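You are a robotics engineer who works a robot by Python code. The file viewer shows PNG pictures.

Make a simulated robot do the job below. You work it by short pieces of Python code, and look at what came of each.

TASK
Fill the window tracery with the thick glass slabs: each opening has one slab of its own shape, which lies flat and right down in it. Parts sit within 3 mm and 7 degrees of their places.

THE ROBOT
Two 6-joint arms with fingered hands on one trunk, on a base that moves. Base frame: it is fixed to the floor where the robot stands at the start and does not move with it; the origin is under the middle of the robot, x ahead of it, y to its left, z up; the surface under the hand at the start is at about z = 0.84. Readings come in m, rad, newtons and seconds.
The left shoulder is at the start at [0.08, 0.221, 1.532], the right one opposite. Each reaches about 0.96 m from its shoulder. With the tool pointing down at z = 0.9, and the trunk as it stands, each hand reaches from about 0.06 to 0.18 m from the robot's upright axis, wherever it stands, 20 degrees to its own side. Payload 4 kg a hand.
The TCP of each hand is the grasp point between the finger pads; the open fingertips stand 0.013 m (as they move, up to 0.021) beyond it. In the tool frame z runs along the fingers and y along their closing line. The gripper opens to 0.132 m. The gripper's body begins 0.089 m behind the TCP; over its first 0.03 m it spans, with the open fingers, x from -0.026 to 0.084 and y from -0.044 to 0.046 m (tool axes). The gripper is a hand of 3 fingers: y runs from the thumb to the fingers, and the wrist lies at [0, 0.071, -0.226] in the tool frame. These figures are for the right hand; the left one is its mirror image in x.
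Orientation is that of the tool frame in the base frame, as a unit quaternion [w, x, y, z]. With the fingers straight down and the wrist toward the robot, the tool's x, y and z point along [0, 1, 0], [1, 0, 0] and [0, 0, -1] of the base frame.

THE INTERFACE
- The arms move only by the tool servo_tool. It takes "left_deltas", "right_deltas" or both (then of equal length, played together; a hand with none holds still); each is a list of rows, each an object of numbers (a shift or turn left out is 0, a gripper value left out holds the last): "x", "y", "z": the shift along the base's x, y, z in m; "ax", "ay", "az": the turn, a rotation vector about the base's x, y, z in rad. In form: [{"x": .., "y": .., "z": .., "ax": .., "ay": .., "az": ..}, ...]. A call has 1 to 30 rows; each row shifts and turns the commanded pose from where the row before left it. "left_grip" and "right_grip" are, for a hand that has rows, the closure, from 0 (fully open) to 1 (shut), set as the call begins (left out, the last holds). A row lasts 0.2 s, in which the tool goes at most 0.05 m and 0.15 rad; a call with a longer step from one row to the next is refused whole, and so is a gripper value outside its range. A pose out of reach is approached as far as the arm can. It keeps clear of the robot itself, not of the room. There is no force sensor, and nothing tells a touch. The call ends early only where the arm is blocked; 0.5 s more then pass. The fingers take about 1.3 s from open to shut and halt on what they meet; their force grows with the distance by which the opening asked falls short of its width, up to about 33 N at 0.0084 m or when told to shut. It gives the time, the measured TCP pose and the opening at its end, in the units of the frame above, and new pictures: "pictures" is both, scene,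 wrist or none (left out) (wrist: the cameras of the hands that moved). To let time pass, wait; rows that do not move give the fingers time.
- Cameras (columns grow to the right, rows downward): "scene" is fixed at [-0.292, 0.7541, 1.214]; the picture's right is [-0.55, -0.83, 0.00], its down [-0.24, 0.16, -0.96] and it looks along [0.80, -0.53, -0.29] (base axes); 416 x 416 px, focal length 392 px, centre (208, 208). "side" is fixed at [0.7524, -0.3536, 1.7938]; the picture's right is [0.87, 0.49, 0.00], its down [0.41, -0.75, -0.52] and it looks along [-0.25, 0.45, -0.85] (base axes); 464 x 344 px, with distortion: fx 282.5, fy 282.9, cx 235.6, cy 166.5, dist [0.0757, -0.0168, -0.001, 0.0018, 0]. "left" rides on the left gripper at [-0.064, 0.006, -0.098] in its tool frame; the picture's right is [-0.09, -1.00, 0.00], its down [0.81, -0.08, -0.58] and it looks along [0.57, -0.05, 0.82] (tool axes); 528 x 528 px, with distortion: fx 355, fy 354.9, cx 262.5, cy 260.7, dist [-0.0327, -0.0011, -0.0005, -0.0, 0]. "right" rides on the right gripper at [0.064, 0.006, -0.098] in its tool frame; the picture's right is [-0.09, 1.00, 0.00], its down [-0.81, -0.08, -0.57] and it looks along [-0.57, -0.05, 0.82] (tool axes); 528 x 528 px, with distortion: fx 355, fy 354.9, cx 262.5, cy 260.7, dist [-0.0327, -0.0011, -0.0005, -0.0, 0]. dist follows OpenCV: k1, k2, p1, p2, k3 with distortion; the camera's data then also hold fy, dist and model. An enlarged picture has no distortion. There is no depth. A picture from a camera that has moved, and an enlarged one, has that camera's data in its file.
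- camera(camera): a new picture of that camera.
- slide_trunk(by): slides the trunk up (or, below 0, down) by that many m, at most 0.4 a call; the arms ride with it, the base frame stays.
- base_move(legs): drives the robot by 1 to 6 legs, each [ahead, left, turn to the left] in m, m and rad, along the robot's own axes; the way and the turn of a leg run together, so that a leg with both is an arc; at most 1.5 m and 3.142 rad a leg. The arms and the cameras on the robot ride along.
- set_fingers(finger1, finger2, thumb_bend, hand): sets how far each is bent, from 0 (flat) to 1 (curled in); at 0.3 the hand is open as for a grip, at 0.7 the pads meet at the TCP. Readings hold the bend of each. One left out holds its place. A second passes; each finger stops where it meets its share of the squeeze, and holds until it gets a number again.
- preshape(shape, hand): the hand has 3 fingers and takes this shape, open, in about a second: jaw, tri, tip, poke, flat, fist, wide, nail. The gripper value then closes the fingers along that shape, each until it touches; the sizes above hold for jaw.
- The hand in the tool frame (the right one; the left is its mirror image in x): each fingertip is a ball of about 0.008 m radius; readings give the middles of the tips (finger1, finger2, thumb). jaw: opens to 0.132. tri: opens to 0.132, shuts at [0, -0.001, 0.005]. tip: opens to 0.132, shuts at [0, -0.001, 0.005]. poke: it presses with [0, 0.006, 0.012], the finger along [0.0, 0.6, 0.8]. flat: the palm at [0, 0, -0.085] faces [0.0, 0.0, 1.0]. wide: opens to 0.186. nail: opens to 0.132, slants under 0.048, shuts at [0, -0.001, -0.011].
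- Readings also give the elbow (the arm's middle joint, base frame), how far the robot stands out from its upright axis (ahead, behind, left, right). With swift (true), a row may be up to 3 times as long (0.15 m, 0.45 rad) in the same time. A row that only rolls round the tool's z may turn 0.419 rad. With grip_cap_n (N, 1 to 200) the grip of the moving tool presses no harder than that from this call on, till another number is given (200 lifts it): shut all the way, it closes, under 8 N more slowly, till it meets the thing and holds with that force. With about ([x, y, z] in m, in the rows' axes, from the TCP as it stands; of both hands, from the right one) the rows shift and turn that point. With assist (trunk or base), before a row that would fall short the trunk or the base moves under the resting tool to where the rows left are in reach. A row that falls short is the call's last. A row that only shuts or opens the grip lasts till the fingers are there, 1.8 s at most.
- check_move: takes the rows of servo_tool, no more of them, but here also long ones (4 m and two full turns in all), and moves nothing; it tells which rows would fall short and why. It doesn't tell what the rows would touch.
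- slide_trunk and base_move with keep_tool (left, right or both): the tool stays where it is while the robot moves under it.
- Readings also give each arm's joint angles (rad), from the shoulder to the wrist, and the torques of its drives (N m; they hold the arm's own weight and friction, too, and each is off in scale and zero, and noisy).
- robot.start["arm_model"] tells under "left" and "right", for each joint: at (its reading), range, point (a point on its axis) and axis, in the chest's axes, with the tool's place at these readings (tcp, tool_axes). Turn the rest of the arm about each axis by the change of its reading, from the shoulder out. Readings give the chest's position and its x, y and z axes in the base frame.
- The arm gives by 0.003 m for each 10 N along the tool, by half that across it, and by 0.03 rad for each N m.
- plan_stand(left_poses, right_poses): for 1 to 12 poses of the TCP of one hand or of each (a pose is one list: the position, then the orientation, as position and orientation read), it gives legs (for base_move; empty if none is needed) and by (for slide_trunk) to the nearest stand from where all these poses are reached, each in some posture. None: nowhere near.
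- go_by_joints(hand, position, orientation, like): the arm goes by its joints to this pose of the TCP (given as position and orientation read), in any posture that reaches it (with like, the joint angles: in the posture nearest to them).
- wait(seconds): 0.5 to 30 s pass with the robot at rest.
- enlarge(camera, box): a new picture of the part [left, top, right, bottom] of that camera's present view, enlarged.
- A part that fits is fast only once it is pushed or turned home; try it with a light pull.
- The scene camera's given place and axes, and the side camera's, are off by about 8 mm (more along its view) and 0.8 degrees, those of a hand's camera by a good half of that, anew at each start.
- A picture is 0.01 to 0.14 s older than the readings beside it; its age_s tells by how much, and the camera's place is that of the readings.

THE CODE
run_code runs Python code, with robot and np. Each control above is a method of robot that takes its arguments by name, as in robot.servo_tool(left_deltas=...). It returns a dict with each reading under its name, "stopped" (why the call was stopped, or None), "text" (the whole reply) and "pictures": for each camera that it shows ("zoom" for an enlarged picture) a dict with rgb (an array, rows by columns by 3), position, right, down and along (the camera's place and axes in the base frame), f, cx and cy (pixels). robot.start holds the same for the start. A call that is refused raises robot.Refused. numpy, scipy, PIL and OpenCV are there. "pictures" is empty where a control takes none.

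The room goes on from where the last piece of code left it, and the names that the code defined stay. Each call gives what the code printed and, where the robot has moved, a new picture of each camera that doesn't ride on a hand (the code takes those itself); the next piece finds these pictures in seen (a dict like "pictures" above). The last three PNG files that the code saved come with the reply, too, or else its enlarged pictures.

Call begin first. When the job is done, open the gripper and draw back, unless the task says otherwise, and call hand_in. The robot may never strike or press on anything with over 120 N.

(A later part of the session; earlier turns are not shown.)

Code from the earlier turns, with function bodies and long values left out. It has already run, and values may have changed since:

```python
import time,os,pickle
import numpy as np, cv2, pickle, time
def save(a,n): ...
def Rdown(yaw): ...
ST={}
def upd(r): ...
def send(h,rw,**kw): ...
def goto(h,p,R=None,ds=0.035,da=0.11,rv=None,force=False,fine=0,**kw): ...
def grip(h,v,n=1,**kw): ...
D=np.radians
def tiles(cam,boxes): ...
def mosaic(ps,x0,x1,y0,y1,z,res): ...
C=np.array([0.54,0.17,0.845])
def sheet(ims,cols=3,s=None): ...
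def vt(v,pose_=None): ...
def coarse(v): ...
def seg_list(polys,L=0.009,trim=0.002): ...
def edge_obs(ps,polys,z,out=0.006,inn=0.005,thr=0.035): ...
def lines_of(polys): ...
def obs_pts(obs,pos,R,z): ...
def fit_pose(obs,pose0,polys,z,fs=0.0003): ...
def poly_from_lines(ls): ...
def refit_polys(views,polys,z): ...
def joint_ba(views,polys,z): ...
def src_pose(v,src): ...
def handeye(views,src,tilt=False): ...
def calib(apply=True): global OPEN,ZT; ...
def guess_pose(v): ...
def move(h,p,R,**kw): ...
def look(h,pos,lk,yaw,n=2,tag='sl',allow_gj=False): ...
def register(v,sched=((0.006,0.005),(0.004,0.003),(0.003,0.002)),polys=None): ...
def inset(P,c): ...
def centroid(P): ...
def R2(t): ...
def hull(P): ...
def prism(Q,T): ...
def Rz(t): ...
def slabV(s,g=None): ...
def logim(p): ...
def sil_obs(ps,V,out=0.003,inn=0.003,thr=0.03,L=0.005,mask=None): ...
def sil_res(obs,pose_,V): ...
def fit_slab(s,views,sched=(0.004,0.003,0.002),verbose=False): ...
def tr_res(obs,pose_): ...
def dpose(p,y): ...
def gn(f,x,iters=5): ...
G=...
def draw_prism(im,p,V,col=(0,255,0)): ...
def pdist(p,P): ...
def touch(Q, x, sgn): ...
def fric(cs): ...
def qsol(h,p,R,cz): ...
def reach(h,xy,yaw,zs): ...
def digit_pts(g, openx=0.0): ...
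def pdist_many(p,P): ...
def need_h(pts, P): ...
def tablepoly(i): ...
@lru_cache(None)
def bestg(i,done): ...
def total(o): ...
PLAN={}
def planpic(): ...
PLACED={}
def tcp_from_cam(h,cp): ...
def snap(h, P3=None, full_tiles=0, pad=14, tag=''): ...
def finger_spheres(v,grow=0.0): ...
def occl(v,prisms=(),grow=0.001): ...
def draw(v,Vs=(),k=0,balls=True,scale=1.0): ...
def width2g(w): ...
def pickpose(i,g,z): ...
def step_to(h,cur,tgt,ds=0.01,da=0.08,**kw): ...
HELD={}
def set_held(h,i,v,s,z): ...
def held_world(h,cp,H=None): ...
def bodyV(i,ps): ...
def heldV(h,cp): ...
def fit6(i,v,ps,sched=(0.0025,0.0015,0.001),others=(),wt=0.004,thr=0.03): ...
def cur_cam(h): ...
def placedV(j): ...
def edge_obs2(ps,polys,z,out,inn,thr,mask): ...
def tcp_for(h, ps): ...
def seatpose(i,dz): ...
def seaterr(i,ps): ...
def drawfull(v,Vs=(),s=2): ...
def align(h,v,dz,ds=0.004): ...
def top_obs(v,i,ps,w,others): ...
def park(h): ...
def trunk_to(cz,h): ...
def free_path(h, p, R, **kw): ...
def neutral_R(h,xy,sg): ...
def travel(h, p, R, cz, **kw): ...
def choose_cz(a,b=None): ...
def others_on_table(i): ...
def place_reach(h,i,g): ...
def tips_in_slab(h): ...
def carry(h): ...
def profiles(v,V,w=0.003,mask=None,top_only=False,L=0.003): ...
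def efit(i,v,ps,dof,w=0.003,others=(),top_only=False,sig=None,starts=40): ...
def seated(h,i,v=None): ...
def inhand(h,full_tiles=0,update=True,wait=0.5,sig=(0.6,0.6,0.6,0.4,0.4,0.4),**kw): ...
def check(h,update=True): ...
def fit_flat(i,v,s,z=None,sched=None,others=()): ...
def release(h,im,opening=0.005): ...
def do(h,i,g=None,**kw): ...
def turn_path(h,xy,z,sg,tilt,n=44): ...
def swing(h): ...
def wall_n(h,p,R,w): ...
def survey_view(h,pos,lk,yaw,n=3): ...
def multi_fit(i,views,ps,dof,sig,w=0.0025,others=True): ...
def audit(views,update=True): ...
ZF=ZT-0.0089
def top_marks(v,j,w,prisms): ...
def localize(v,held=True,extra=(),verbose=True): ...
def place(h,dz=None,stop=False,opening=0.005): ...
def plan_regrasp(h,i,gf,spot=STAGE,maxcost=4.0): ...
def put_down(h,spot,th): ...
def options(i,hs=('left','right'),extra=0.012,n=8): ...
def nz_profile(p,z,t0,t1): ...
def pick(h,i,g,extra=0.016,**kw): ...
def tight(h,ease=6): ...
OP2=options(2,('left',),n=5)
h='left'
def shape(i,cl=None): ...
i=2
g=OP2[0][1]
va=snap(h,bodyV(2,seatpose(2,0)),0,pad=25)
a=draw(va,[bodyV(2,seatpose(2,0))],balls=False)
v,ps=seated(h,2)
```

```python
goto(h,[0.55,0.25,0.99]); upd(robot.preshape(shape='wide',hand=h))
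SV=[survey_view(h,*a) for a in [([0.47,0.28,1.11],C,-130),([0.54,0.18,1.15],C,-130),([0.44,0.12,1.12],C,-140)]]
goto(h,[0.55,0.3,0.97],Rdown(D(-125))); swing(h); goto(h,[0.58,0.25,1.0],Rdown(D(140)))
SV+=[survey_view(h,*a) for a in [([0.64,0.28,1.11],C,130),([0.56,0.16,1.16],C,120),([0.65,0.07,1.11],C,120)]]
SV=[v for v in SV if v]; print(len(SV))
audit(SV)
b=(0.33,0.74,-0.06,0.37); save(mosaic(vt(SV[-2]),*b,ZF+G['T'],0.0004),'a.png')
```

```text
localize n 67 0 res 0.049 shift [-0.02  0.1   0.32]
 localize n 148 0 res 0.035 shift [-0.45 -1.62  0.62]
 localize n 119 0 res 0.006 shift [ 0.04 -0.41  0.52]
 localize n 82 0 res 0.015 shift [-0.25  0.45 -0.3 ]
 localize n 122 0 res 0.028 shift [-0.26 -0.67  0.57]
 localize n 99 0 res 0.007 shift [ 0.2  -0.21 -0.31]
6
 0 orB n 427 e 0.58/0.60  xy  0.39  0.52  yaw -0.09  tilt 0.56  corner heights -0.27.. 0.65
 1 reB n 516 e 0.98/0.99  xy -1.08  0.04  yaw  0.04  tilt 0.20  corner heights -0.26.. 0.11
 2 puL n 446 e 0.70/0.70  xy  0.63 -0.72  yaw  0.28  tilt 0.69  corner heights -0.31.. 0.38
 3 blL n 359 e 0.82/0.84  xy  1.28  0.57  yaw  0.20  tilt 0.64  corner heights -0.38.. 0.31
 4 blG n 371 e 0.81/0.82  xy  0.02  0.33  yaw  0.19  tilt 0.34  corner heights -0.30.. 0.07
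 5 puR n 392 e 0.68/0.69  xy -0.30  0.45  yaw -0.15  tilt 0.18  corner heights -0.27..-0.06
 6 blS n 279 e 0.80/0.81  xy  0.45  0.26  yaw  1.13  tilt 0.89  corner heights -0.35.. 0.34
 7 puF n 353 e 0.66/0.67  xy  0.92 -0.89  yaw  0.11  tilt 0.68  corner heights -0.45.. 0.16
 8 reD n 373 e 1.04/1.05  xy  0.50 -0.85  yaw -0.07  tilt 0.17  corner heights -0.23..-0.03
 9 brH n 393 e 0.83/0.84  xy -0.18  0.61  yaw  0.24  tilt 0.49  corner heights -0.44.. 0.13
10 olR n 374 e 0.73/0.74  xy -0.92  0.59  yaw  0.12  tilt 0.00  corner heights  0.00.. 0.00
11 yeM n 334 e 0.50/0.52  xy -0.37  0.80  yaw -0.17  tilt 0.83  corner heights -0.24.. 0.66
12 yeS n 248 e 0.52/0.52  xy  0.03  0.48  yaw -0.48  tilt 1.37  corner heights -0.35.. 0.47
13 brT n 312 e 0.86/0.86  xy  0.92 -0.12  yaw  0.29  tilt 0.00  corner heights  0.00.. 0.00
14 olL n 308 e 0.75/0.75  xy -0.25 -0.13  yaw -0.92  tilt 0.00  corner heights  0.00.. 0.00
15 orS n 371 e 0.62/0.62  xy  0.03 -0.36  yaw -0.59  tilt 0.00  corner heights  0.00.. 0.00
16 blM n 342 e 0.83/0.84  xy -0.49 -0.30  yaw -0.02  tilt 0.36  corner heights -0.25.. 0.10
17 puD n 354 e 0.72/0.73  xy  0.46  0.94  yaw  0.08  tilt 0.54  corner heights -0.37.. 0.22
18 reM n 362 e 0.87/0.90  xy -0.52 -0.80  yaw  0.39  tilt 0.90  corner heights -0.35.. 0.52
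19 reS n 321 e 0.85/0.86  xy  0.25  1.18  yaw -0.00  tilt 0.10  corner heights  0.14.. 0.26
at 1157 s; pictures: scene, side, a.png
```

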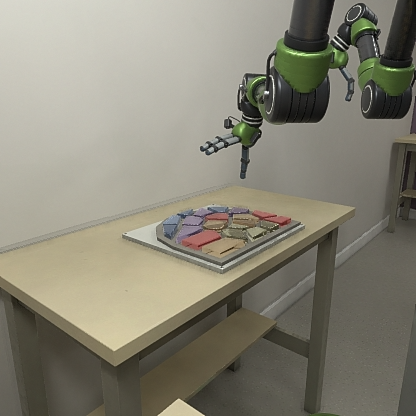

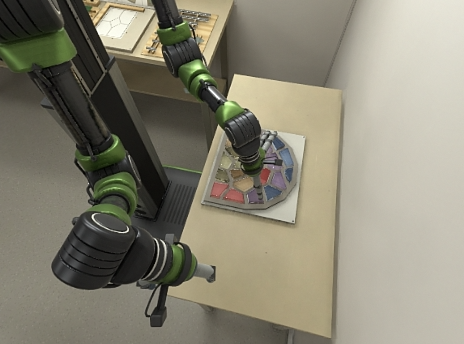

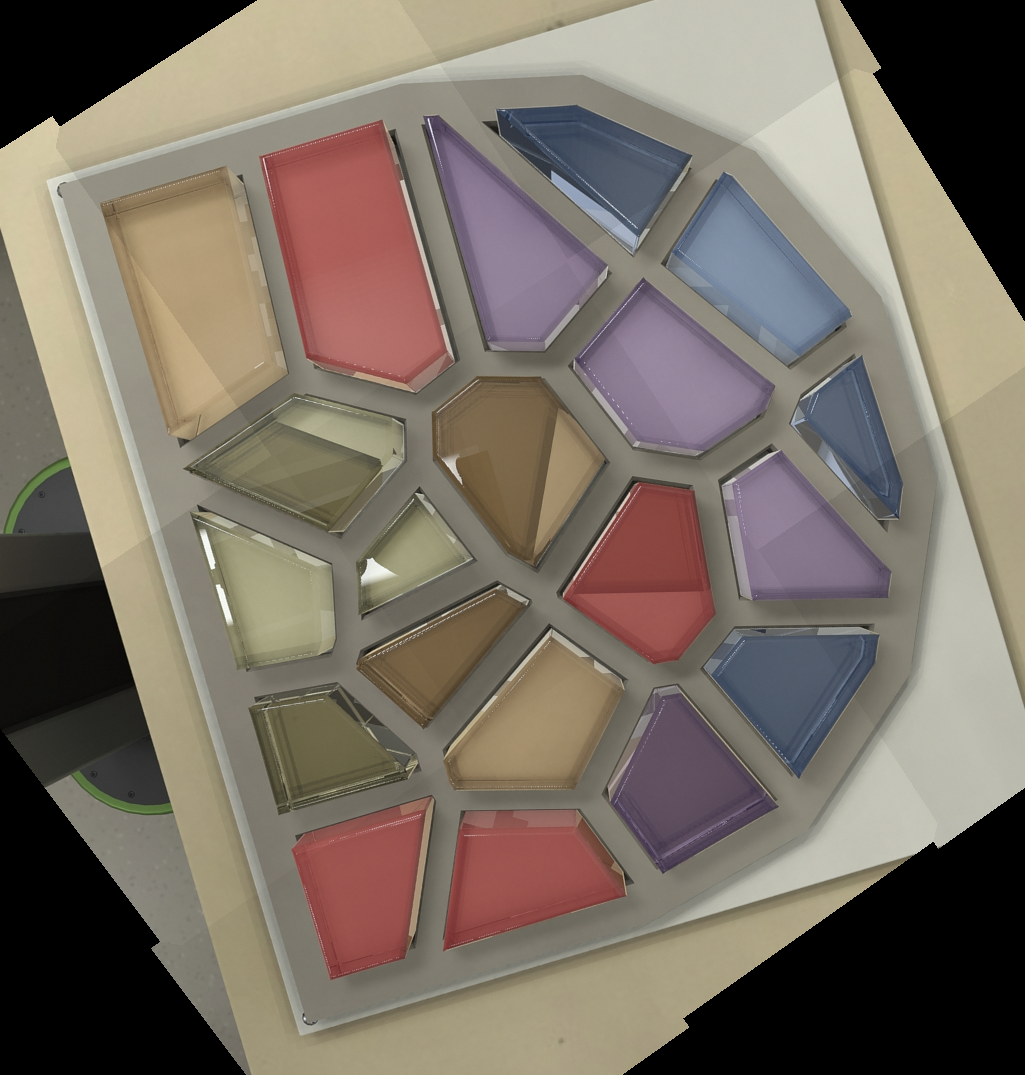

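```python
upd(robot.preshape(shape='jaw',hand='left'))
goto('left',[0.52,0.32,1.06],Rdown(D(150))); park('left')
grip('left',0.0); grip('right',0.0); upd(robot.wait(seconds=2))
print(ST['left_position'],ST['right_position'],ST['left_width'],ST['right_width'])
a=tiles('scene',[[115,160,315,300]])[0]['rgb']; b=tiles('side',[[175,112,335,232]])[0]['rgb']
save(sheet([cv2.resize(x,None,fx=1.6,fy=1.6,interpolation=cv2.INTER_CUBIC) for x in (a,b)],2),'a.png')
```

```text
[0.3585, 0.6304, 1.1949] [0.6094, -0.319, 1.1995] 0.1314 0.132
at 1166 s; pictures: scene, side, a.png
```

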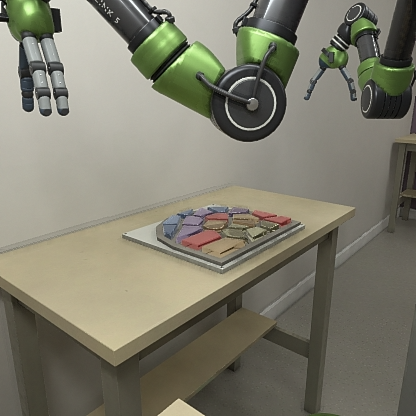

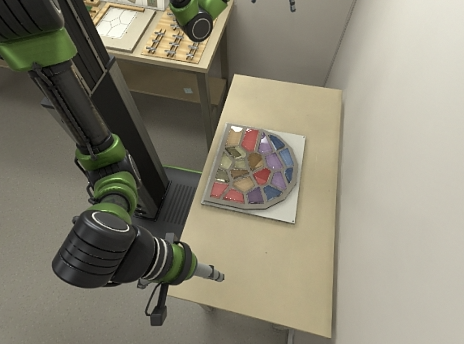

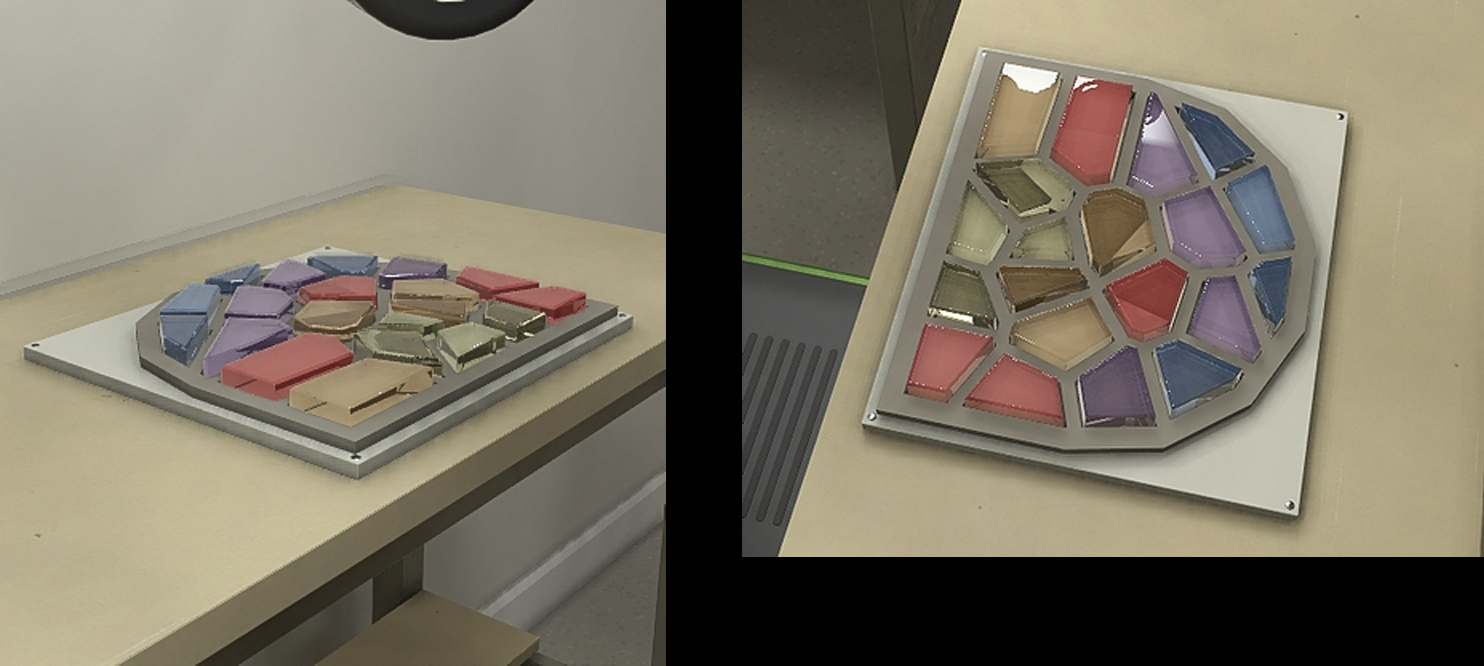

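Request:
hand_in()

```text
Handed in.
```

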